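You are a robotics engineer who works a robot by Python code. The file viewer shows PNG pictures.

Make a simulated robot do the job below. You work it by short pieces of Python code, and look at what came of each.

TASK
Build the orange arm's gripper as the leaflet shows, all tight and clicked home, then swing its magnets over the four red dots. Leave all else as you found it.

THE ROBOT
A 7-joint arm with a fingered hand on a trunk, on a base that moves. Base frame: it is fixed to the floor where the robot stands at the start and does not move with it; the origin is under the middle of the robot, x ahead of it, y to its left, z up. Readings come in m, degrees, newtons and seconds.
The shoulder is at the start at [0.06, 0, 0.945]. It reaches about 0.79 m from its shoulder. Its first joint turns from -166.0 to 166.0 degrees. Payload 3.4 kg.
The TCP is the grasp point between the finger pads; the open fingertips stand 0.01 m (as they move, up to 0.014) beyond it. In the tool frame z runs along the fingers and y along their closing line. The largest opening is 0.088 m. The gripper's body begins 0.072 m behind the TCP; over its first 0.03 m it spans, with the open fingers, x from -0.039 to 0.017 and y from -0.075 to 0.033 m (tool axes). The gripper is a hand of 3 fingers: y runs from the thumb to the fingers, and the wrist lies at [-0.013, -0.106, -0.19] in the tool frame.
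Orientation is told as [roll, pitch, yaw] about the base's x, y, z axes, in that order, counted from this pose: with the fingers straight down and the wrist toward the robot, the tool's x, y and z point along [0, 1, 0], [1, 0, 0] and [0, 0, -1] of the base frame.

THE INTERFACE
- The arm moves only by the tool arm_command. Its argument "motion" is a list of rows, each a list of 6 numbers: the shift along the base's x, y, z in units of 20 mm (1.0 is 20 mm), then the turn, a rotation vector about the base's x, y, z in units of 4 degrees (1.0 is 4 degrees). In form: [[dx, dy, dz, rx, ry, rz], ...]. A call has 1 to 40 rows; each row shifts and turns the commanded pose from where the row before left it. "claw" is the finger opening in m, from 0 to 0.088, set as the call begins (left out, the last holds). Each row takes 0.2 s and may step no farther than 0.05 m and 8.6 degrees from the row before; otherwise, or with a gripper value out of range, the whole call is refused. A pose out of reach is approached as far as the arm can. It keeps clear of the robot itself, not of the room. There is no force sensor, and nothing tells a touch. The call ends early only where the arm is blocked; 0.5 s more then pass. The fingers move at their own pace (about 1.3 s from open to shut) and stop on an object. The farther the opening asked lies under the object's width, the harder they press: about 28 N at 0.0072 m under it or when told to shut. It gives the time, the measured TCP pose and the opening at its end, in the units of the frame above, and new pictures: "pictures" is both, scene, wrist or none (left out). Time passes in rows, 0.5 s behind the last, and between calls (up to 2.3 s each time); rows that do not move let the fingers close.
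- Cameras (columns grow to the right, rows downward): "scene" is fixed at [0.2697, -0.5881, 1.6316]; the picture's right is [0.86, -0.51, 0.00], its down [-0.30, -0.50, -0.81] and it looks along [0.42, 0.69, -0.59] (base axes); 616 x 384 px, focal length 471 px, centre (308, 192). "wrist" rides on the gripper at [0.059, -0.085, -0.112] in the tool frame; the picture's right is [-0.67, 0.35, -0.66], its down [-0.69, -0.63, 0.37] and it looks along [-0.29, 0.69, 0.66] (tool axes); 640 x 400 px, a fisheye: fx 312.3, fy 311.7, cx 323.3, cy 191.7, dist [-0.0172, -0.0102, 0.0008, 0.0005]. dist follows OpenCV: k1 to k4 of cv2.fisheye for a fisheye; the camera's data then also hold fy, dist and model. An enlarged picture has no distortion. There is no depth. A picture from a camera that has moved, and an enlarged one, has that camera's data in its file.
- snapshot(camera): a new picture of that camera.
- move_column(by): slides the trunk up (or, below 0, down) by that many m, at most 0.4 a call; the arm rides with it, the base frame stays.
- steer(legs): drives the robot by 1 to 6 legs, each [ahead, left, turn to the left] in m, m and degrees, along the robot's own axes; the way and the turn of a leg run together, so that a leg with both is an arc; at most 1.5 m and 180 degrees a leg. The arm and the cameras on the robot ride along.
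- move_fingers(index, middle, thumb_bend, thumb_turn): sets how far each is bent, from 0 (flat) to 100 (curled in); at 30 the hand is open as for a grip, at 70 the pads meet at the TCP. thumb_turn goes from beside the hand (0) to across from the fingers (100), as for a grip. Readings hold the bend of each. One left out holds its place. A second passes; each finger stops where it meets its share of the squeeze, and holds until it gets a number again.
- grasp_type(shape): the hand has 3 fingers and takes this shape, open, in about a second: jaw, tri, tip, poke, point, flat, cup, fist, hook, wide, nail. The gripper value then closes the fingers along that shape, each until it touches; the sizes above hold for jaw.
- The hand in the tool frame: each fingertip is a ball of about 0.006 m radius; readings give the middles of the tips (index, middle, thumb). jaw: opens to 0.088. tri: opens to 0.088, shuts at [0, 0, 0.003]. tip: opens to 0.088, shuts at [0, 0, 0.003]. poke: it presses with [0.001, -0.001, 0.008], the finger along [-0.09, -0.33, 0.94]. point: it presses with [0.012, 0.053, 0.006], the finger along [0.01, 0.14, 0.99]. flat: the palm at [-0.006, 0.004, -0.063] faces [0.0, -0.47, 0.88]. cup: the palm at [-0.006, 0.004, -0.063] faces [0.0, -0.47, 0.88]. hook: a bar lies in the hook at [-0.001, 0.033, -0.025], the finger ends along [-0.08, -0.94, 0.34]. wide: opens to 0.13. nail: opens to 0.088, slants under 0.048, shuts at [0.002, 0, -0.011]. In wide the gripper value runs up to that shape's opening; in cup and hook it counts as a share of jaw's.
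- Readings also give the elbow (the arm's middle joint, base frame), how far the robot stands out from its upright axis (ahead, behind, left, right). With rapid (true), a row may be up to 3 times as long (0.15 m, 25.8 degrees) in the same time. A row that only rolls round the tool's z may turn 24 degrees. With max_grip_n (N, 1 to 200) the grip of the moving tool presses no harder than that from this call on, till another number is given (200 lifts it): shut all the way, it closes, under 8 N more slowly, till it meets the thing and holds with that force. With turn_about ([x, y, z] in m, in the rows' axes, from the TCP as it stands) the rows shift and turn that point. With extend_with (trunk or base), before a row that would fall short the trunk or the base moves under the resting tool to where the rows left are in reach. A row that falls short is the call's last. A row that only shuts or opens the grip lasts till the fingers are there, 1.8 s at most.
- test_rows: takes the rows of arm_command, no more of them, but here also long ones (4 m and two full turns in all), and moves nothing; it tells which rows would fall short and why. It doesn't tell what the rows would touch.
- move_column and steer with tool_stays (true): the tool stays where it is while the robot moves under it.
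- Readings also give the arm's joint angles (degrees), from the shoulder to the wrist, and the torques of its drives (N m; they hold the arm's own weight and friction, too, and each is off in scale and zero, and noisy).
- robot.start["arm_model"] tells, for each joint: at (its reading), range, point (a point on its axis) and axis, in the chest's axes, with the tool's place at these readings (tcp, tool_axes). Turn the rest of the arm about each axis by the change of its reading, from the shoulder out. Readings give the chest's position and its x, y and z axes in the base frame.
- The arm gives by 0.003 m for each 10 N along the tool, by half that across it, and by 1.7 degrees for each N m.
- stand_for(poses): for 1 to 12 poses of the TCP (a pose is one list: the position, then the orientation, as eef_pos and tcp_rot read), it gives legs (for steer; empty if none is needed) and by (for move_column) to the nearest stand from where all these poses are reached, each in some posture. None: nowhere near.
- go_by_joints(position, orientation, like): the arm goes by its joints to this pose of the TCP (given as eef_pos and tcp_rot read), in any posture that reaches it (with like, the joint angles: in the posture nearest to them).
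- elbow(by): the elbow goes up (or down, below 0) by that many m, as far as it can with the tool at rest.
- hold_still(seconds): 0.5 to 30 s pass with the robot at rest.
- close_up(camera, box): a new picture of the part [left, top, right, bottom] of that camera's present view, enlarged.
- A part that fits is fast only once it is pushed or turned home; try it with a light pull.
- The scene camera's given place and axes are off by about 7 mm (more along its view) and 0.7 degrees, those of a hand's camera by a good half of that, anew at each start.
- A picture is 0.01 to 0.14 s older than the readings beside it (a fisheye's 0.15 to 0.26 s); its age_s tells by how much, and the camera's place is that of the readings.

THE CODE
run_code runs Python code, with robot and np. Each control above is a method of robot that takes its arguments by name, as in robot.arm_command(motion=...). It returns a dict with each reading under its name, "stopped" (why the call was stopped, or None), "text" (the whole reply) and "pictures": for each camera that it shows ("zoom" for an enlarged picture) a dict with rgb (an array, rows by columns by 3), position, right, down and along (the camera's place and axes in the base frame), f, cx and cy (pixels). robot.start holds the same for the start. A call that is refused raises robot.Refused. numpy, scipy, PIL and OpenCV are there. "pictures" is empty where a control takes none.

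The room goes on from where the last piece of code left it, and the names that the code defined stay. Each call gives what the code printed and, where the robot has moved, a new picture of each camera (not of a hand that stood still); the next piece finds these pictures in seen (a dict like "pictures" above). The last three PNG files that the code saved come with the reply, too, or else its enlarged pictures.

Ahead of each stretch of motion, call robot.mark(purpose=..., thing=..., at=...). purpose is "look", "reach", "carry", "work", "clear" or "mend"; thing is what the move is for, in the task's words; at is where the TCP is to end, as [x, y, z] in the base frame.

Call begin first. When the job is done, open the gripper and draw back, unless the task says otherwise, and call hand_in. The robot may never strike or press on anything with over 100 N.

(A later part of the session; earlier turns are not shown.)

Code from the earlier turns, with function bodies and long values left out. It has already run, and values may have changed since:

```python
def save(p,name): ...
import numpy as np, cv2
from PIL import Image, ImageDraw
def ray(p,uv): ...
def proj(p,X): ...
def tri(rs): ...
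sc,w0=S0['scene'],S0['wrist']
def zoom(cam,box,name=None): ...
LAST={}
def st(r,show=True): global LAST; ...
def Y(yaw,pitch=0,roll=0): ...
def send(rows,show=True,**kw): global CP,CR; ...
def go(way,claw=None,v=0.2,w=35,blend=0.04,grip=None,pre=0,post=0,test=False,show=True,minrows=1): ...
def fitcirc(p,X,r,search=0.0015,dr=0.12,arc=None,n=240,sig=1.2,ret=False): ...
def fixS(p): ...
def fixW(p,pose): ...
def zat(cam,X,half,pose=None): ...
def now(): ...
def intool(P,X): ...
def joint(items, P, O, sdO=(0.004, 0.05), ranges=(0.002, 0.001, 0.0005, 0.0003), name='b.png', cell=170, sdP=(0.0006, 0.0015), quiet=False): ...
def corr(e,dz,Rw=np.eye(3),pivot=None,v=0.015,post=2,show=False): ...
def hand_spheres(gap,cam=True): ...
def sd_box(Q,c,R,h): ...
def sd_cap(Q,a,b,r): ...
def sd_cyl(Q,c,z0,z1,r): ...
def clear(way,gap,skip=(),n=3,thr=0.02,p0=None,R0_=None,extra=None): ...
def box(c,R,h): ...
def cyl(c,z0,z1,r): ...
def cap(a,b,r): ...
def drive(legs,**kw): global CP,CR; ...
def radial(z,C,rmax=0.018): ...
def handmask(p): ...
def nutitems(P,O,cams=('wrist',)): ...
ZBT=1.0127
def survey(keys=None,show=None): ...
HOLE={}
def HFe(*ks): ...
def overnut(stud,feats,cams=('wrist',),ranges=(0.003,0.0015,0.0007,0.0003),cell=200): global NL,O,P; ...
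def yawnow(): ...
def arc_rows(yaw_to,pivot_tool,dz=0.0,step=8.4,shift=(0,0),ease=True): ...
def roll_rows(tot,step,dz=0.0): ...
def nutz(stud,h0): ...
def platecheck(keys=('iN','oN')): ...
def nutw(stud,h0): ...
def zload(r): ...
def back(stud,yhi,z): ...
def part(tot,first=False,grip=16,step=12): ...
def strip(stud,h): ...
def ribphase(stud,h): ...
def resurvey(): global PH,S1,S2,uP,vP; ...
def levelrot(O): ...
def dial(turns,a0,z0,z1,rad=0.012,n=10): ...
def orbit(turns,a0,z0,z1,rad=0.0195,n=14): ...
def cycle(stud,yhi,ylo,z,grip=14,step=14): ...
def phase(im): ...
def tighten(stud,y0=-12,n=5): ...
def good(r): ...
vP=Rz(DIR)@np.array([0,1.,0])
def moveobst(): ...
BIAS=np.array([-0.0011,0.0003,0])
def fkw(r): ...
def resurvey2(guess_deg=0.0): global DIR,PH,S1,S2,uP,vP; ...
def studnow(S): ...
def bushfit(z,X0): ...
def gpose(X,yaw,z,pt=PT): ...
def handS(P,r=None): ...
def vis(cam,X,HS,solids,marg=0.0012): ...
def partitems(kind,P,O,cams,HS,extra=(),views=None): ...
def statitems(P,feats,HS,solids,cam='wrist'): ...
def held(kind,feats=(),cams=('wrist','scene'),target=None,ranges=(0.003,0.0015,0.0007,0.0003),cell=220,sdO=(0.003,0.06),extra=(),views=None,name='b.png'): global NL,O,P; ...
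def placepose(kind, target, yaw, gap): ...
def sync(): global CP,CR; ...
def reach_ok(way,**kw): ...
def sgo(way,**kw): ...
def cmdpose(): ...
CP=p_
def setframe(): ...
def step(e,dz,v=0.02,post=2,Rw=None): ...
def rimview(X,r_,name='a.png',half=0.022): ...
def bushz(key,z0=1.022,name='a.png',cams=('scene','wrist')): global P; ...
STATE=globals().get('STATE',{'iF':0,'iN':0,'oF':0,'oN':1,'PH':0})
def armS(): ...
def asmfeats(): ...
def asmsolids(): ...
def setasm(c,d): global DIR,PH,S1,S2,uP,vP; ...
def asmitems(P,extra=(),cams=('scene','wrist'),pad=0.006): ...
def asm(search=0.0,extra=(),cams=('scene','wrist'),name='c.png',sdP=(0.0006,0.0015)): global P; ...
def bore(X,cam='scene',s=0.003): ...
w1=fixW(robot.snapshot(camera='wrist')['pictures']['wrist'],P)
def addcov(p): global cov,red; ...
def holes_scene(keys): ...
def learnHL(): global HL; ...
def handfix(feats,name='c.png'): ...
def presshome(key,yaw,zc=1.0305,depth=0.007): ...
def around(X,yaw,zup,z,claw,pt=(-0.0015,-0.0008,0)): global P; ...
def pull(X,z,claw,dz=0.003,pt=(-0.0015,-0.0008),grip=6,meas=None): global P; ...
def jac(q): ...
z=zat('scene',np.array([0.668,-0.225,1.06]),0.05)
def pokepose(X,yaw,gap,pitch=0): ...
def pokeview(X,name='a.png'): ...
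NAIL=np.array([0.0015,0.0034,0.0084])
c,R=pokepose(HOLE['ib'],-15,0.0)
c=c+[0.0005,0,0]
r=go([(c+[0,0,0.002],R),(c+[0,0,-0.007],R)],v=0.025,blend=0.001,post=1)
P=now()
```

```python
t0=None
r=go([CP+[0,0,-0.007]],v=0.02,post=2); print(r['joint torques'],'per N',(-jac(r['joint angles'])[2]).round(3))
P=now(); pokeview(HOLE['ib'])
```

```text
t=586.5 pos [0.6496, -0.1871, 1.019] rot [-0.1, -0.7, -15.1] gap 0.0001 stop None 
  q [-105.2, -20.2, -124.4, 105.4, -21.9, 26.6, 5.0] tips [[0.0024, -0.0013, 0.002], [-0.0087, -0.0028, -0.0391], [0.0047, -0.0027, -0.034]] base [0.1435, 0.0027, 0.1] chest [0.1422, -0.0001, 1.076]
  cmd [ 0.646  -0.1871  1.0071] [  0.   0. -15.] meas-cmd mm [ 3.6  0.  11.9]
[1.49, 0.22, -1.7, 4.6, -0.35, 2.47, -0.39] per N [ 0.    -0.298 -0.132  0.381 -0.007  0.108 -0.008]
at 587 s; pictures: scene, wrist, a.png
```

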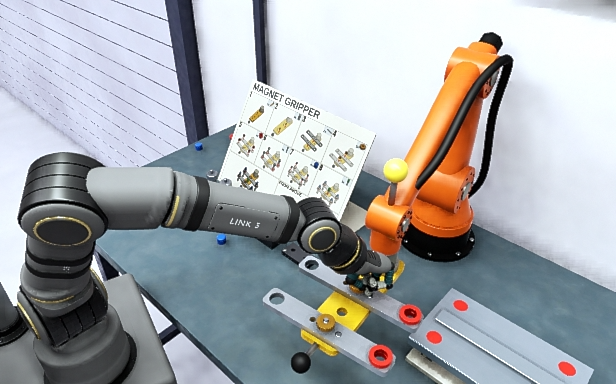

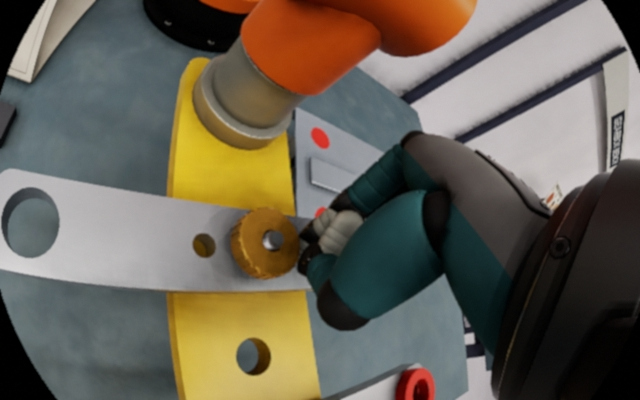

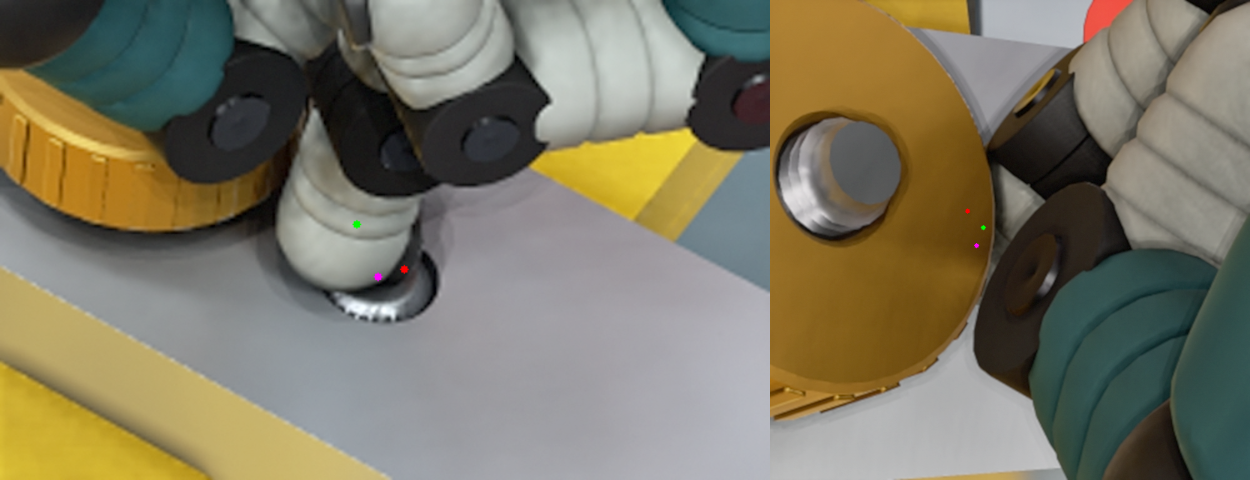

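```python
def pokepress(X,up,via=None,depth=0.0135,yaw=-15):
    c,R=pokepose(X,yaw,0.0)
    way=[np.r_[CP[:2],c[2]+up],(c+[0,0,up],R),(c+[0,0,0.002],R)]
    r=sgo(way,v=0.08,blend=0.004,show=False)
    r=go([(c+[0,0,-depth],R)],v=0.025,post=2,show=False); print('t %.1f'%r['time_s'],r['eef_pos'],'err',((np.array(r['eef_pos'])-CP)*1000).round(1),r['joint torques'],r['stopped'])
    global P
    P=now(); return r
robot.mark(purpose='work',thing='bar',at=(HOLE['ib']-0.012*vP+[0,0,0.008]).round(4).tolist())
r=pokepress(HOLE['ib']-0.012*vP,0.005); pokeview(HOLE['ib'],'b.png')
robot.mark(purpose='work',thing='dowel',at=(HOLE['ob']+[0,0,0.008]).round(4).tolist())
r=pokepress(HOLE['ob']-0.0005*vP,0.018); pokeview(HOLE['ob'])
```

```text
t 589.8 [0.6517, -0.1996, 1.02] err [ 1.6 -1.4 12.4] [-0.68, -0.38, -0.75, 4.62, -0.12, 2.31, -0.23] None
t 594.2 [0.557, -0.2278, 1.0186] err [ 3.5 -2.5 11. ] [0.68, 1.24, -1.77, 5.48, -1.11, 2.06, -0.36] None
at 594 s; pictures: scene, wrist, b.png, a.png
```

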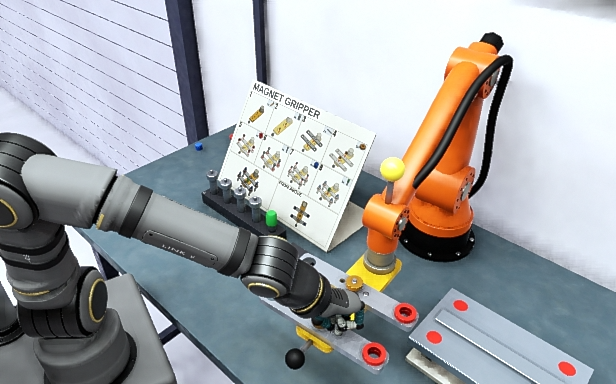

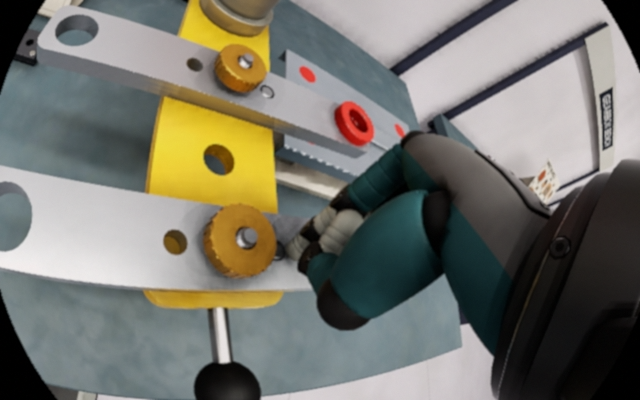

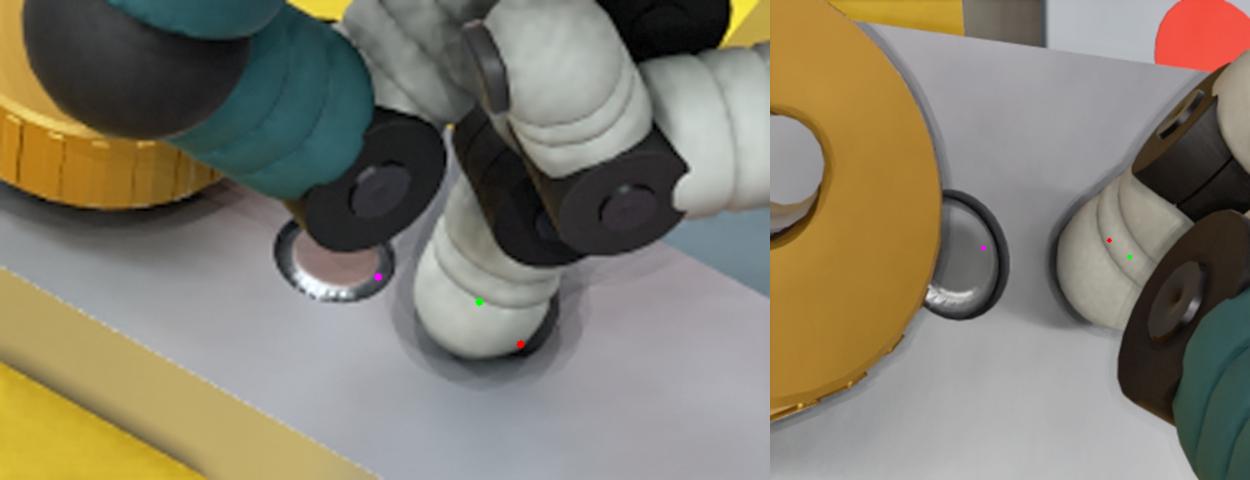

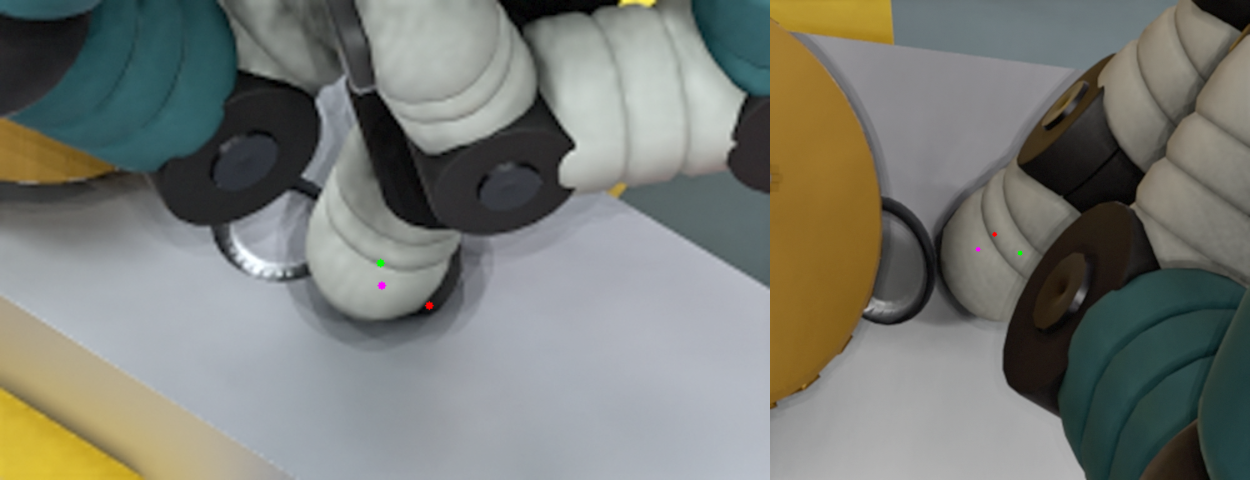

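```python
r=go([np.r_[CP[:2],1.027]],v=0.04,post=2,show=False); print(r['eef_pos'])
asm(0.014)
pokeview(HOLE['ob'])
```

```text
[0.5536, -0.2269, 1.0293]
 asm PH [ 0.591  -0.1733] DIR 21.33 moved mm [-3.83  9.3 ] deg -1.32 n 5 8
at 596 s; pictures: scene, wrist, c.png, a.png
```

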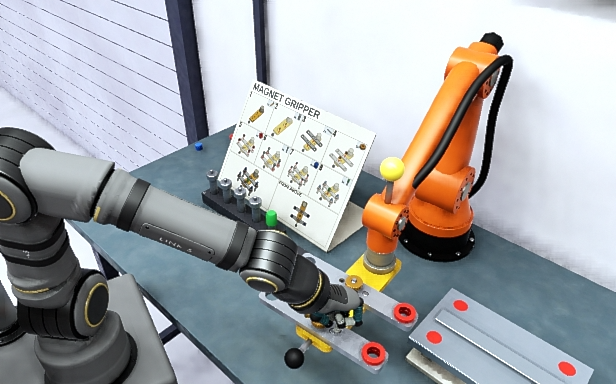

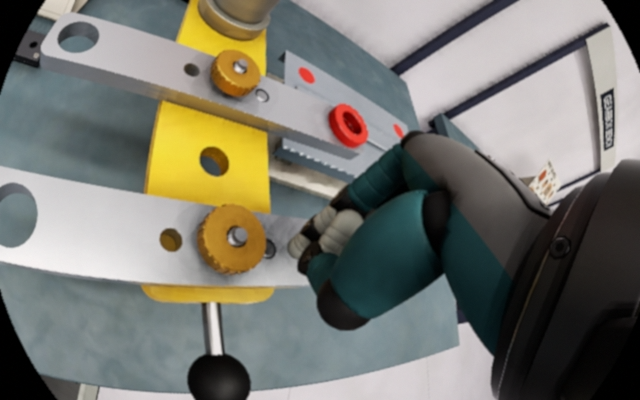

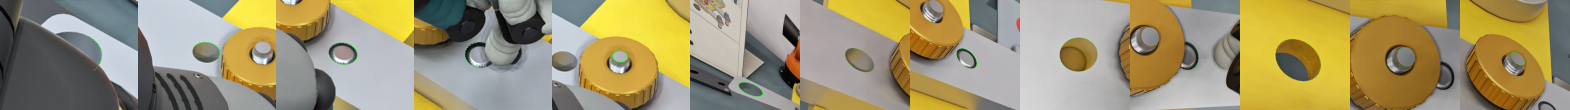

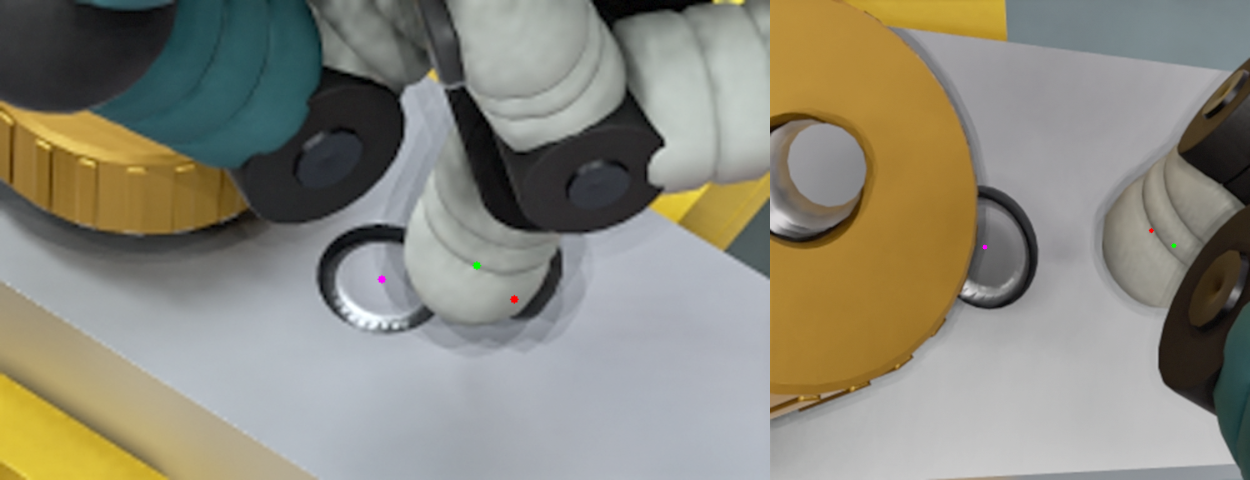

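```python
c,R=pokepose(HOLE['ob']-0.0008*vP,-15,0.0); c=c+[0,0.0008,-0.001]
r=go([(c+[0,0,0.004],R),(c+[0,0,-0.003],R)],v=0.03,blend=0.001,post=1,show=False); P=now(); print(r['eef_pos'],((P[0]+P[1]@NAIL-HOLE['ob'])*1000).round(1)); pokeview(HOLE['ob'],'b.png')
if np.linalg.norm((P[0]+P[1]@NAIL-HOLE['ob'])[:2])<0.0025:
    r=go([(c+[0,0,-0.0135],R)],v=0.025,post=2); print(r['joint torques']); P=now(); pokeview(HOLE['ob'])
```

```text
[0.5509, -0.2158, 1.0205] [ 1.6 -1.  -0.4]
t=600.0 pos [0.5547, -0.2167, 1.0171] rot [0.0, -0.3, -15.3] gap 0.0001 stop None 
  q [-50.5, -7.1, -87.1, 121.1, 16.3, 25.6, -36.1] tips [[0.0029, -0.0069, -0.0017], [-0.0087, -0.0028, -0.0391], [0.0053, -0.0029, -0.0342]] base [0.1435, 0.0027, 0.1] chest [0.1417, 0.0011, 1.0752]
  cmd [ 0.5488 -0.2146  1.0066] [  0.   0. -15.] meas-cmd mm [ 5.9 -2.1 10.5]
[2.03, 1.87, -2.0, 5.07, -1.4, 2.2, -0.42]
at 600 s; pictures: scene, wrist, b.png, a.png
```

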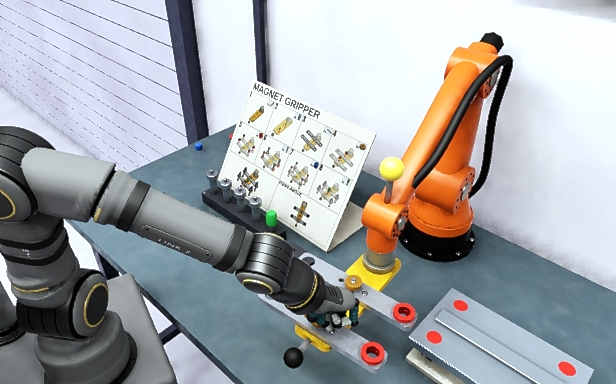

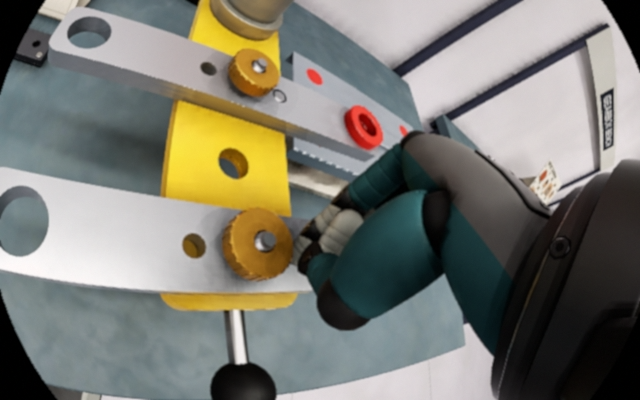

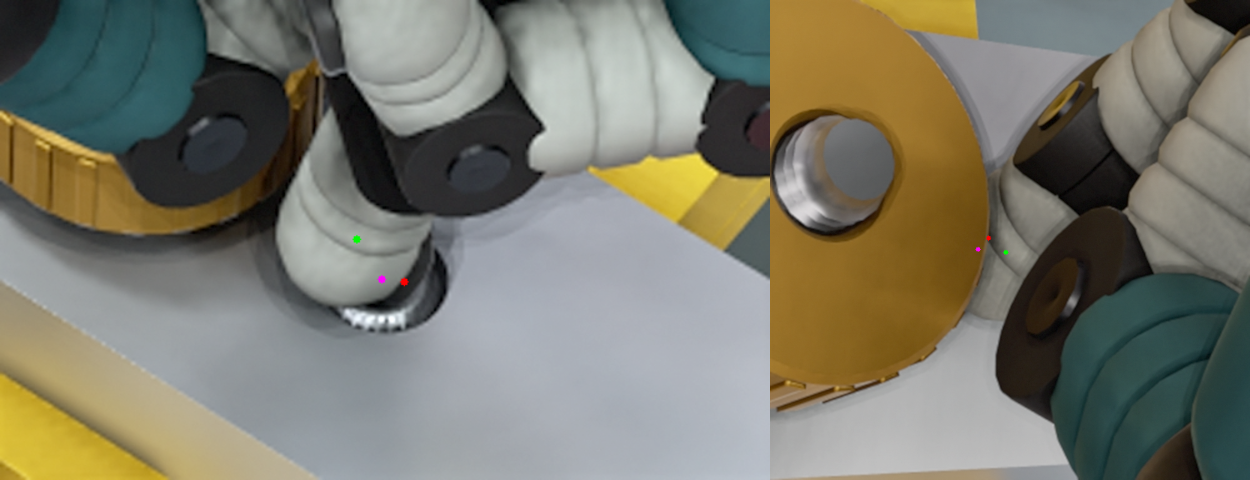

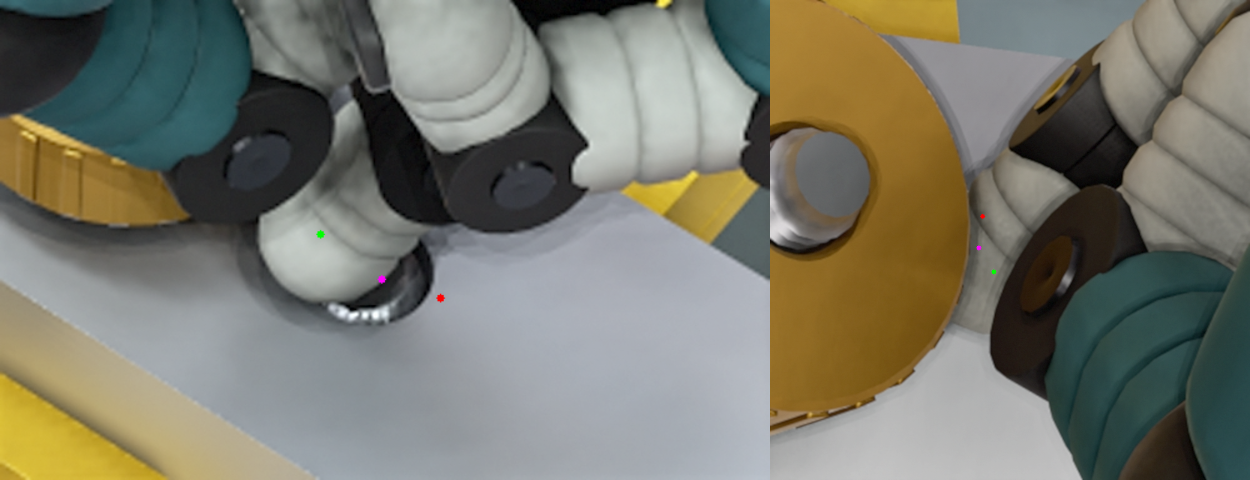

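```python
robot.mark(purpose='reach',thing='red bushing',at=(HOLE['oN']+[0,0,0.025]).round(4).tolist())
r=sgo([np.r_[CP[:2],1.03],(HOLE['oN']+[0,0.005,0.045],Y(-5))],v=0.08,blend=0.008,show=False)
r=st(robot.grasp_type(shape='jaw'),False)
asm(0.006)
C=bore(HOLE['oN']+[0,0,.0083],s=0.004); print(((C[0]-HOLE['oN'])*1000).round(1)); save(C[1],'a.png'); print(r['fingertips'])
```

```text
asm PH [ 0.5901 -0.171 ] DIR 20.99 moved mm [-0.89  2.31] deg -0.33 n 1 7
[0.1 0.  8.3]
[[0.0054, 0.0459, 0.0032], [-0.0085, 0.0455, 0.0036], [-0.0002, -0.0467, 0.0017]]
at 603 s; pictures: scene, wrist, c.png, a.png
```

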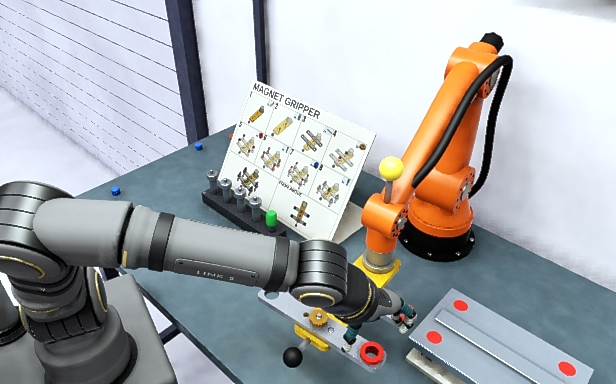

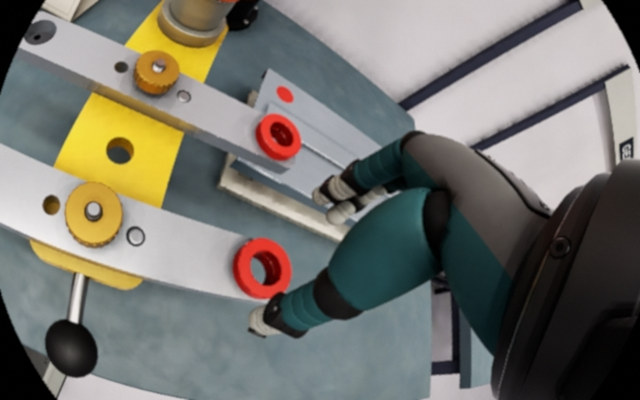

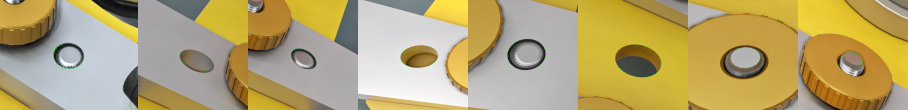

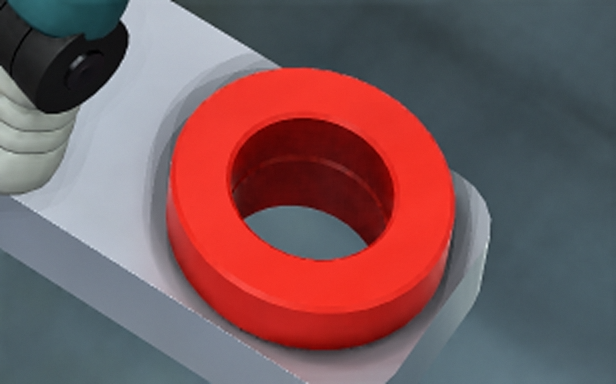

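```python
HOLE['oN']=np.r_[C[0][:2],ZBT]
def presshome(key,yaw,zc=1.0308,depth=0.013,claw=0.014):
    c,R=gpose(HOLE[key],yaw,zc+0.004,np.array([-0.0015,0.0003,0]))
    r=sgo([(c+[0,0,0.004],R),(c,R)],v=0.04,w=30,blend=0.002,claw=claw,grip=25,show=False,minrows=6)
    r=go([(np.r_[c[:2],zc-depth],R)],v=0.025,post=2,show=False); print(' pressed',r['eef_pos'],'err',((np.array(r['eef_pos'])-CP)*1000).round(1),r['joint torques'],r['fingertips'],r['stopped']); return r
def borew(X,s=0.006):
    global P
    P=now(); X=np.array(X,float); z=fixW(zat('wrist',X,0.03,P),P); return fitcirc(z,X,0.0103,s,dr=0.03)[0],z
robot.mark(purpose='work',thing='red bushing',at=np.r_[HOLE['oN'][:2],1.03].round(4).tolist())
r=presshome('oN',22)
r=go([np.r_[CP[:2],1.035]],v=0.05,show=False)
r=send([[0]*6]*2,claw=0.047,show=False)
C=borew(HOLE['oN']+[0,0,.0083]); print(((C[0]-HOLE['oN'])*1000).round(1),P[0]); save(C[1],'a.png')
```

```text
pressed [0.5788, -0.2802, 1.0292] err [ 0.2 -0.2 11.4] [0.5, 2.51, -3.05, 2.96, -1.9, 0.84, -0.27] [[0.0045, 0.0128, 0.0024], [-0.0089, 0.0116, 0.0034], [0.001, -0.0129, 0.0034]] None
[-1.3 -0.6  8.3] [ 0.5783 -0.2803  1.035 ]
at 610 s; pictures: scene, wrist, a.png
```

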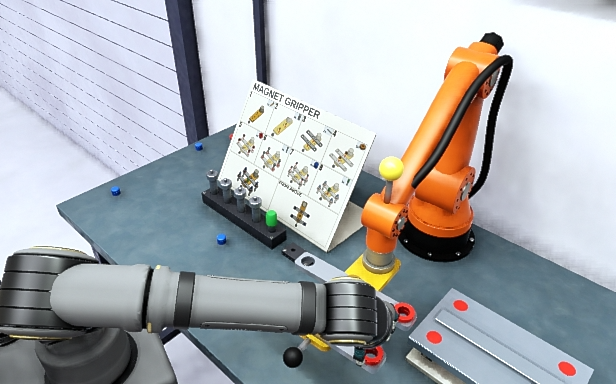

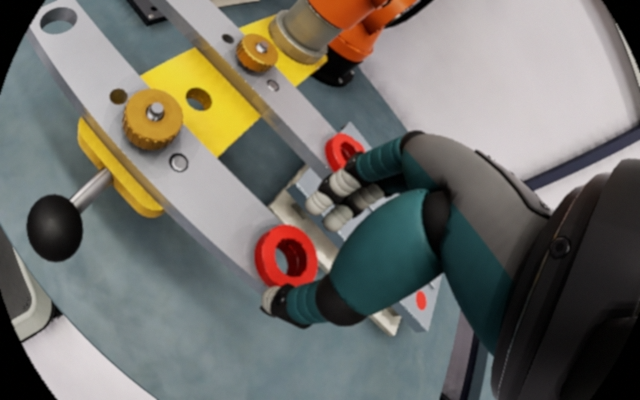

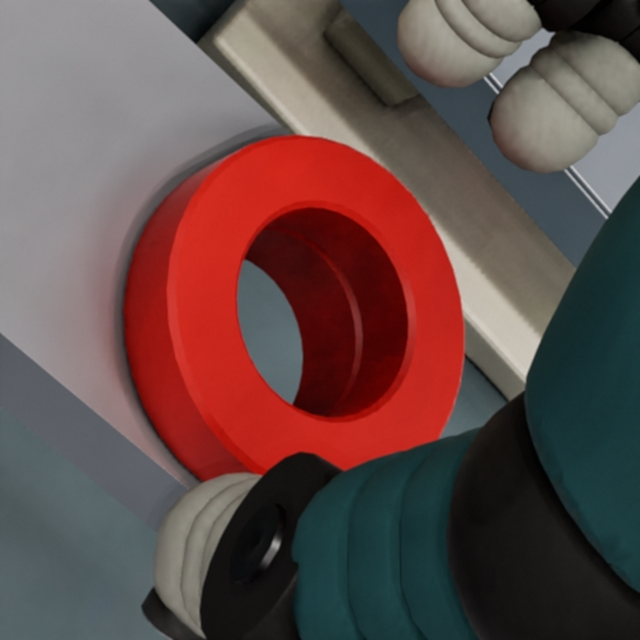

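```python
def pulltest(X,yaw,z=1.0198,claw=0.031,dz=0.0035,name='a.png'):
    global P
    pt=np.array([-0.0015,-0.0005,0]); P=now(); d=np.r_[X[:2],z]-(P[0]+P[1]@pt); d[2]=z-P[0][2]
    r=go([CP+[d[0],d[1],d[2]*0.3],CP+d],v=0.04,blend=0.002,post=1,show=False); P=now(); e=intool(P,X)[:2]-pt[:2]; print(' around',P[0],(e*1000).round(1))
    assert np.linalg.norm(e)<0.003 and abs(P[0][2]-z)<0.003
    dzc=z-P[0][2]
    r=send([[0,0,dzc*0.7/0.02,0,0,0]]+[[0]*6]*2,claw=claw,max_grip_n=6,show=False)
    P=now(); z0=fixW(zat('wrist',np.r_[X[:2],ZBT+.005],0.035,P),P); print(' grip',P[0],r['fingertips'])
    r=go([CP+[0,0,dz]],v=0.012,post=2,show=False)
    P=now(); z1=fixW(zat('wrist',np.r_[X[:2],ZBT+.005],0.035,P),P); print(' pulled',P[0],r['fingertips'])
    Image.fromarray(np.hstack([z0['rgb'],z1['rgb']])).save(name)
pulltest(C[0],22)
```

```text
around [ 0.58   -0.2811  1.0194] [ 0.8 -0.5]
 grip [ 0.5797 -0.2812  1.0219] [[0.0065, 0.0204, 0.0036], [-0.0088, 0.0203, 0.0029], [0.0, -0.0207, 0.003]]
 pulled [ 0.5794 -0.2816  1.0246] [[0.0059, 0.0214, 0.0025], [-0.0088, 0.0224, 0.0036], [-0.0001, -0.0224, 0.0028]]
at 614 s; pictures: scene, wrist, a.png
```

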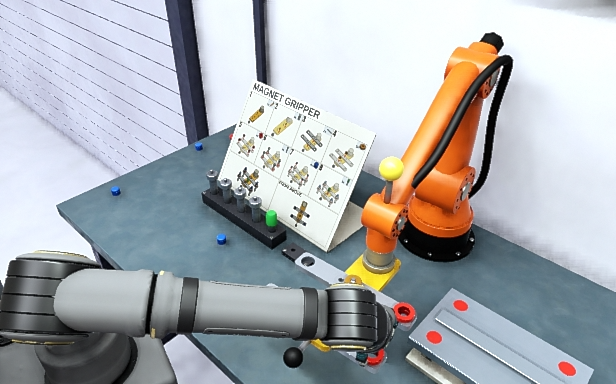

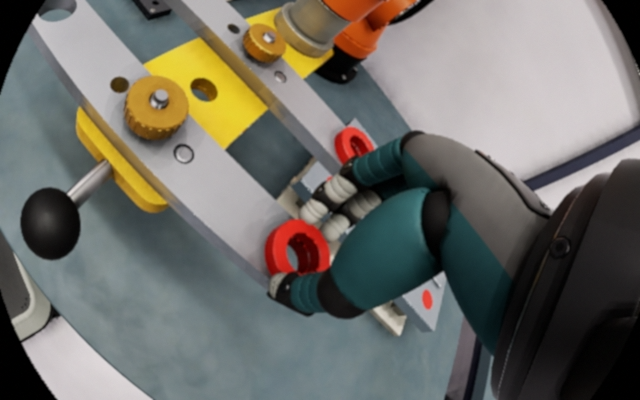

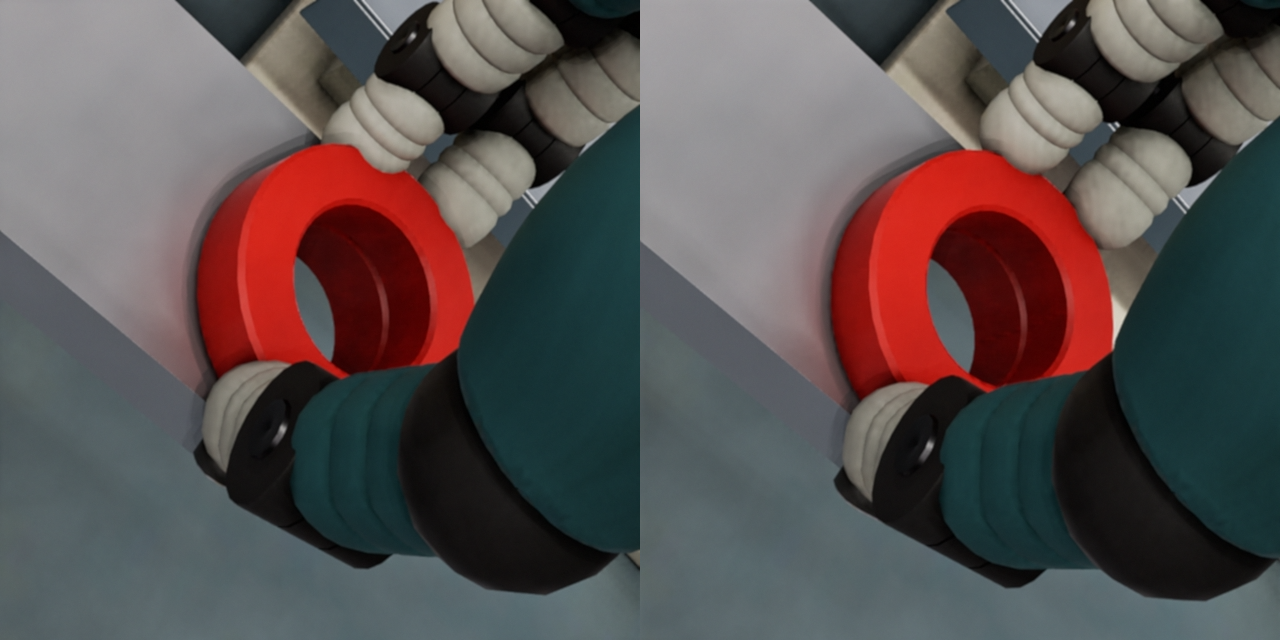

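```python
r=send([[0]*6],claw=0.044,show=False)
C=borew(HOLE['oN']+[0,0,.0083])
pulltest(C[0],22,z=1.0180,claw=0.030,dz=0.004)
```

```text
around [ 0.5802 -0.2812  1.0179] [ 0.6 -0. ]
 grip [ 0.5801 -0.2806  1.0205] [[0.0043, 0.0189, 0.0031], [-0.0092, 0.0214, 0.0035], [0.0004, -0.0209, 0.0025]]
 pulled [ 0.5808 -0.2807  1.0216] [[0.0051, 0.021, 0.0028], [-0.0087, 0.0223, 0.0045], [0.0011, -0.0218, 0.0033]]
at 619 s; pictures: scene, wrist, a.png
```

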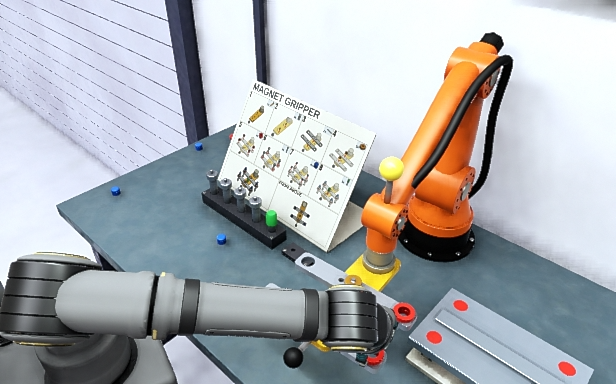

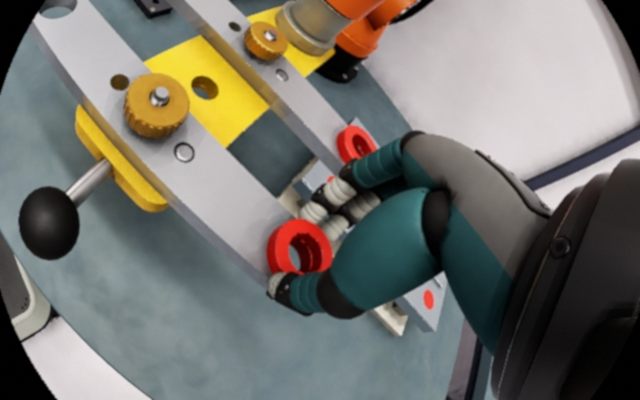

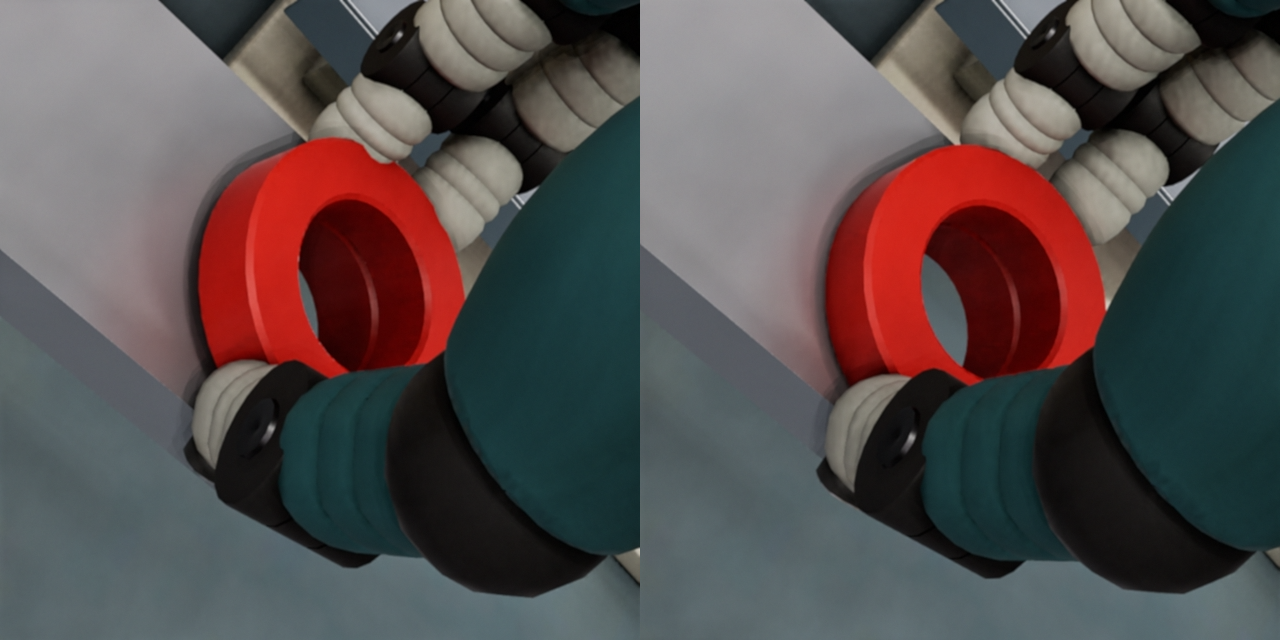

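```python
r=send([[0,0,-0.04,0,0,0]]+[[0]*6]*4,claw=0.026,max_grip_n=7)
P=now(); z0=fixW(zat('wrist',HOLE['oN']+[0,0,.008],0.035,P),P); print(P[0])
r=go([CP+[0,0,0.007]],v=0.015,post=2)
P=now(); z1=fixW(zat('wrist',HOLE['oN']+[0,0,.008],0.035,P),P); print(P[0])
Image.fromarray(np.hstack([z0['rgb'],z1['rgb']])).save('a.png')
```

```text
t=621.0 pos [0.5796, -0.2801, 1.0213] rot [-0.3, 0.3, 21.8] gap 0.0234 stop None 
  q [-83.6, -41.7, -112.3, 89.0, -7.1, 53.2, -60.2] tips [[0.0054, 0.0183, 0.0046], [-0.0087, 0.0185, 0.0038], [0.001, -0.0203, 0.0025]] base [0.1435, 0.0027, 0.1] chest [0.1425, -0.0004, 1.0749]
  cmd [ 0.5802 -0.2805  1.0209] [ 0.  0. 22.] meas-cmd mm [-0.6  0.4  0.4]
[ 0.58   -0.2807  1.0218]
t=622.5 pos [0.581, -0.2835, 1.028] rot [-0.2, 0.3, 21.8] gap 0.0232 stop None 
  q [-84.0, -41.4, -112.2, 87.7, -7.2, 54.5, -59.8] tips [[0.0059, 0.0178, 0.0044], [-0.0095, 0.0173, 0.0023], [0.0004, -0.0195, 0.0027]] base [0.1435, 0.0027, 0.1] chest [0.1426, -0.0005, 1.0749]
  cmd [ 0.5802 -0.2805  1.0279] [ 0.  0. 22.] meas-cmd mm [ 0.8 -3.   0.1]
[ 0.5814 -0.2829  1.0289]
at 623 s; pictures: scene, wrist, a.png
```

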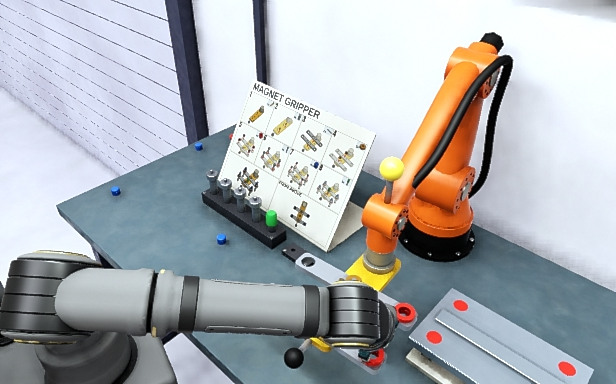

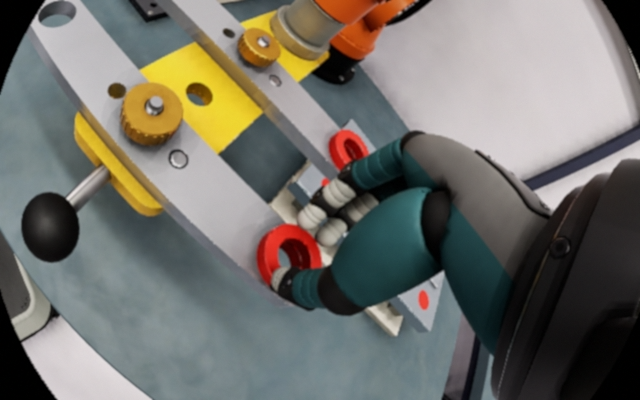

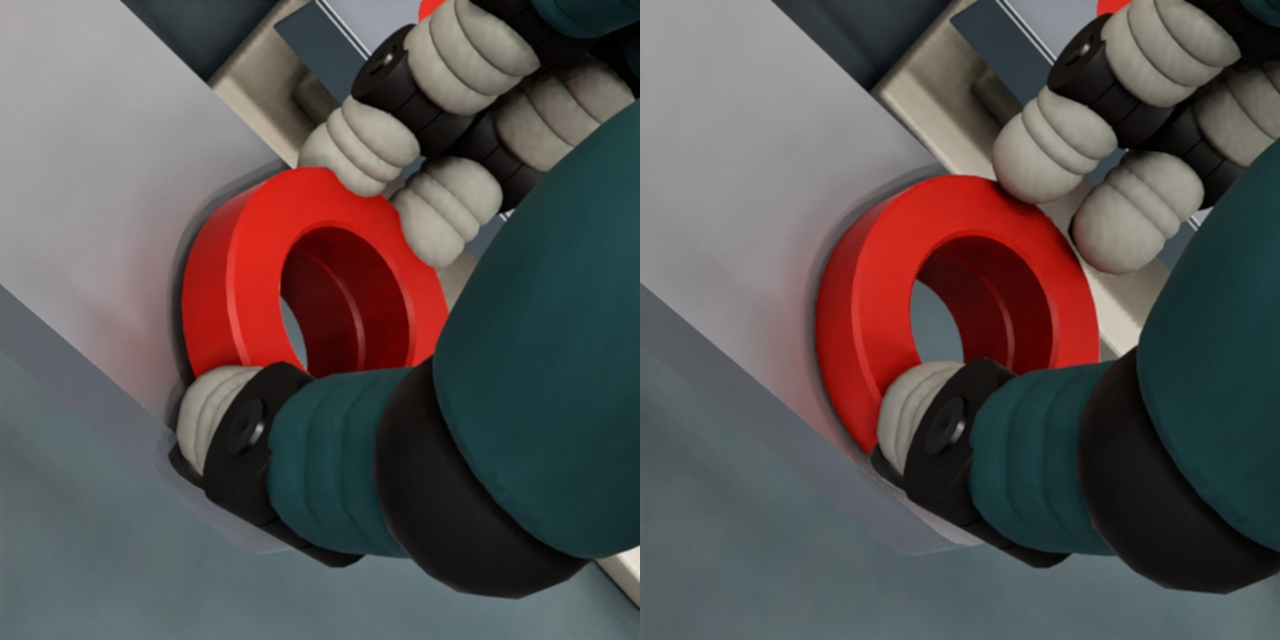

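```python
robot.mark(purpose='work',thing='red bushing',at=np.r_[HOLE['iN'][:2],1.02].round(4).tolist())
c,R=gpose(HOLE['iN'],21,1.036,np.array([-0.0015,-0.0005,0]))
way=[np.r_[CP[:2],1.042],(c+[0,0,0.006],R),(c,R)]; clear(way,0.047)
r=sgo(way,claw=0.047,v=0.1,blend=0.01,post=2,show=False)
C=borew(HOLE['iN']+[0,0,.0083]); print(((C[0]-HOLE['iN'])*1000).round(1)); X=C[0]
pt=np.array([-0.0015,-0.0005,0]); d=np.r_[X[:2],1.018]-(P[0]+P[1]@pt); d[2]=1.018-P[0][2]
r=go([CP+[d[0],d[1],d[2]*0.3],CP+d],v=0.04,blend=0.002,post=2,show=False); P=now(); e=intool(P,X)[:2]-pt[:2]; print(' around',P[0],(e*1000).round(1))
def bushtilt(X):
    global P
    P=now(); O_=(np.r_[X[:2],ZBT+0.0085],np.eye(3)); it=partitems('bush',P,O_,('wrist',),handS(P))
    _,O_=joint(it,P,O_,ranges=(0.003,0.0015,0.0007,0.0003),sdO=(0.003,0.1),sdP=(1e-6,1e-6),name=None,quiet=True); print(' tilt',np.degrees(O_[1][:2,2]).round(1),O_[0],LAST['fingertips'],P[0])
    return fixW(zat('wrist',np.r_[X[:2],ZBT+.005],0.035,P),P)['rgb']
i0=bushtilt(X)
if np.linalg.norm(e)<0.003:
    r=send([[0]*6]*4,claw=0.028,max_grip_n=7,show=False); i1=bushtilt(X)
    Image.fromarray(np.hstack([i0,i1])).save('a.png')
```

```text
clearance: [('barOut', 12, 'thumb', 0.0), ('barIn', 17, 'index', 0.94)]
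[ 0.1 -0.8  8.3]
 around [ 0.6731 -0.2482  1.0177] [2.4 0.1]
 tilt [0.5 0.1] [ 0.6723 -0.2481  1.0219] [[0.0048, 0.0293, 0.0045], [-0.0096, 0.0291, 0.0026], [-0.0001, -0.0297, 0.0033]] [ 0.6731 -0.2482  1.0177]
 tilt [-15.3   4. ] [ 0.6723 -0.248   1.0229] [[0.0057, 0.0176, 0.0025], [-0.0091, 0.0204, 0.0026], [0.0003, -0.0205, 0.0019]] [ 0.6739 -0.2465  1.0209]
at 628 s; pictures: scene, wrist, a.png
```

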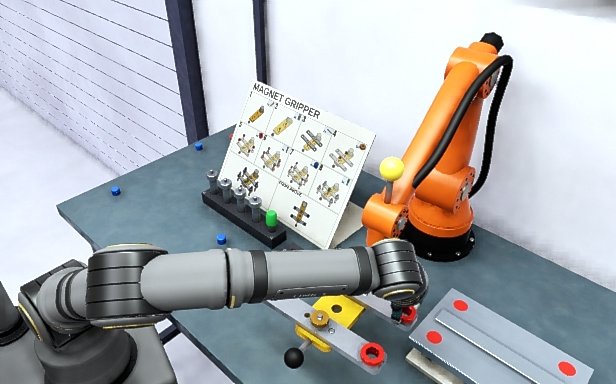

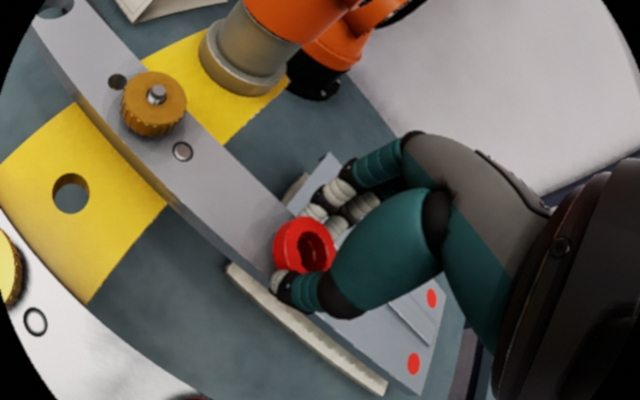

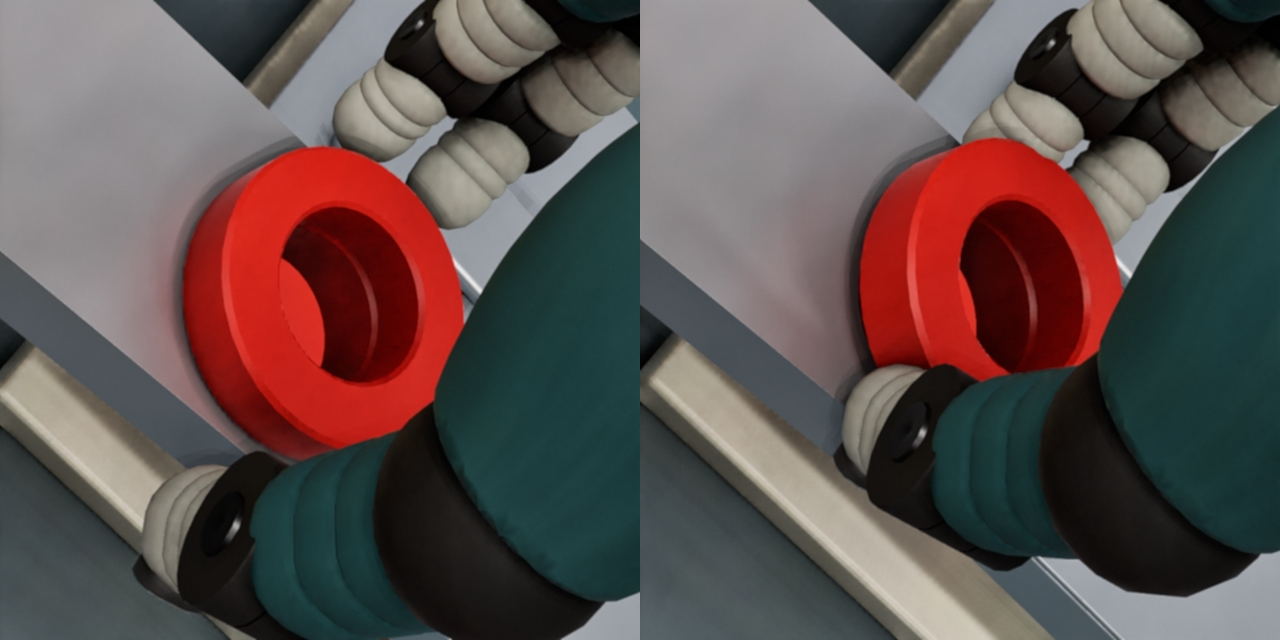

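```python
robot.mark(purpose='clear',thing='red bushing',at=[0.61,-0.15,1.09])
r=send([[0]*6,[0]*6],claw=0.054,show=False)
way=[np.r_[CP[:2],1.06],(np.array([0.60,-0.16,1.095]),Y(20))]; clear(way,0.054)
r=sgo(way,v=0.15,blend=0.025,post=2)
asm(0.004); FE=HFe('ia','ib','oa','ob')
for k in ('iN','oN'):
    C=bore(HOLE[k]+[0,0,.0083],s=0.003); print(k,((C[0]-HOLE[k])*1000).round(1))
z=zoom('scene',[345,295,425,375],'a.png')
for uv in ((236,104),(300,45)): print('post',ray(w1,uv))
print([tri([ray(w1,a),ray(fixS(sc),b)]) for a,b in (((262,95),(197,135)),)])
```

```text
clearance: [('barIn', 8, 'thumb', 0.0), ('owrist', 20, 'index', 0.39)]
t=631.9 pos [0.5997, -0.1605, 1.096] rot [-0.2, 0.3, 19.7] gap 0.0535 stop None 
  q [-75.7, -21.9, -96.4, 99.6, 4.7, 50.9, -48.4] tips [[0.0049, 0.0326, 0.0024], [-0.0087, 0.0336, 0.0034], [-0.0004, -0.0323, 0.0033]] base [0.1435, 0.0027, 0.1] chest [0.1424, 0.0002, 1.0749]
  cmd [ 0.6   -0.16   1.095] [ 0.  0. 20.] meas-cmd mm [-0.3 -0.5  1. ]
 asm PH [ 0.5907 -0.1725] DIR 21.12 moved mm [ 0.56 -1.54] deg 0.13 n 9 9
iN [ 0.1 -0.1  8.3]
oN [-1.4 -0.7  8.3]
post (array([0.4363, 0.4405, 1.1248]), array([ 0.2934,  0.6602, -0.6915]))
post (array([0.4363, 0.4405, 1.1248]), array([ 0.379 ,  0.796 , -0.4719]))
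[(array([0.6517, 0.8027, 0.811 ]), [0.0356835105586354, 0.0356835105586352])]
at 632 s; pictures: scene, wrist, a.png
```

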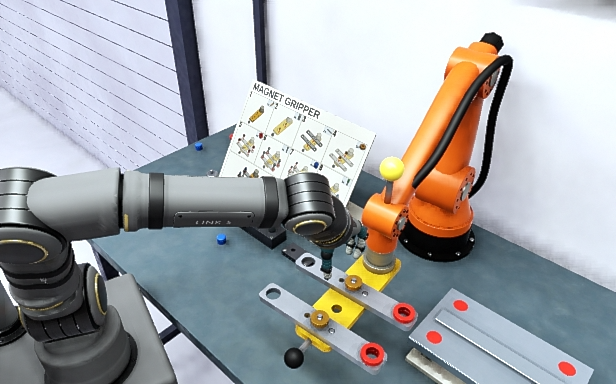

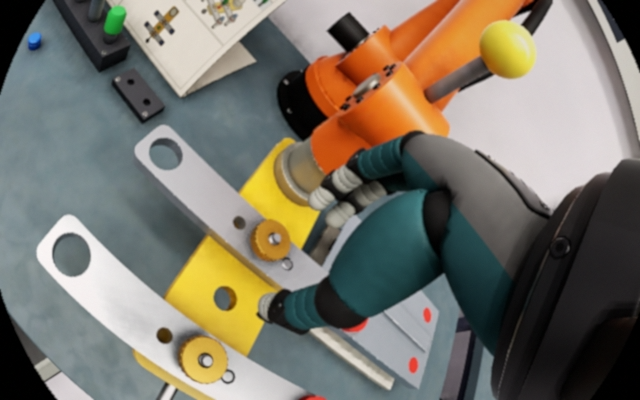

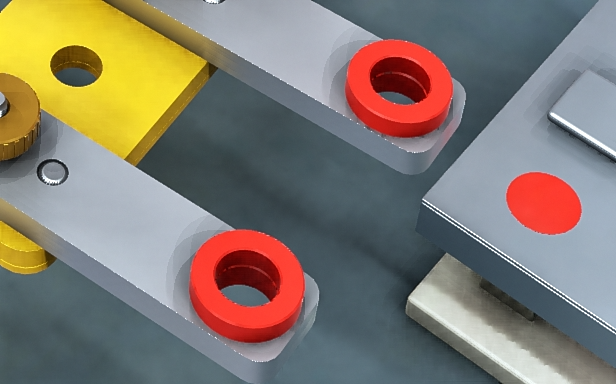

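```python
robot.mark(purpose='reach',thing='red bushing',at=[0.754,0.652,0.88])
t0=LAST['time_s']
r=drive([[-0.2835,0.617,0],[0.197,0.514,-60]])
print(r['time_s']-t0,r['text'][-400:])
P=now()
```

```text
t=638.6 pos [0.3704, 0.4619, 1.0954] rot [-0.3, 0.4, -38.7] gap 0.0535 stop None 
  q [-75.4, -21.8, -96.2, 99.8, 4.8, 50.8, -48.5] tips [[0.0049, 0.0326, 0.0024], [-0.0087, 0.0336, 0.0034], [-0.0004, -0.0323, 0.0033]] base [0.2667, 0.9333, -58.5] chest [0.2673, 0.9346, 1.0767]
  meas-cmd [-0.5  0.9 -1.4] [  0.     0.   -38.37]
6.7000000000000455 96.2, 99.8, 4.8, 50.8, -48.5]
joint torques: [0.05, 3.58, 2.33, -4.88, 0.24, -0.28, 0.0]
elbow: [0.2118, 0.8211, 1.3152]
trunk travel left (down, up): [-0.549, 0.041]
robot x, y, heading: [0.2667, 0.9333, -58.5]
stands out: [0.517, 0.27, 0.273, 0.269]
chest position: [0.2673, 0.9346, 1.0767]
chest axes: [[0.5245, -0.8514, 0.0005], [0.8514, 0.5245, -0.0002], [-0.0001, 0.0006, 1.0]]
cut short: leg 2
at 639 s; pictures: scene, wrist
```

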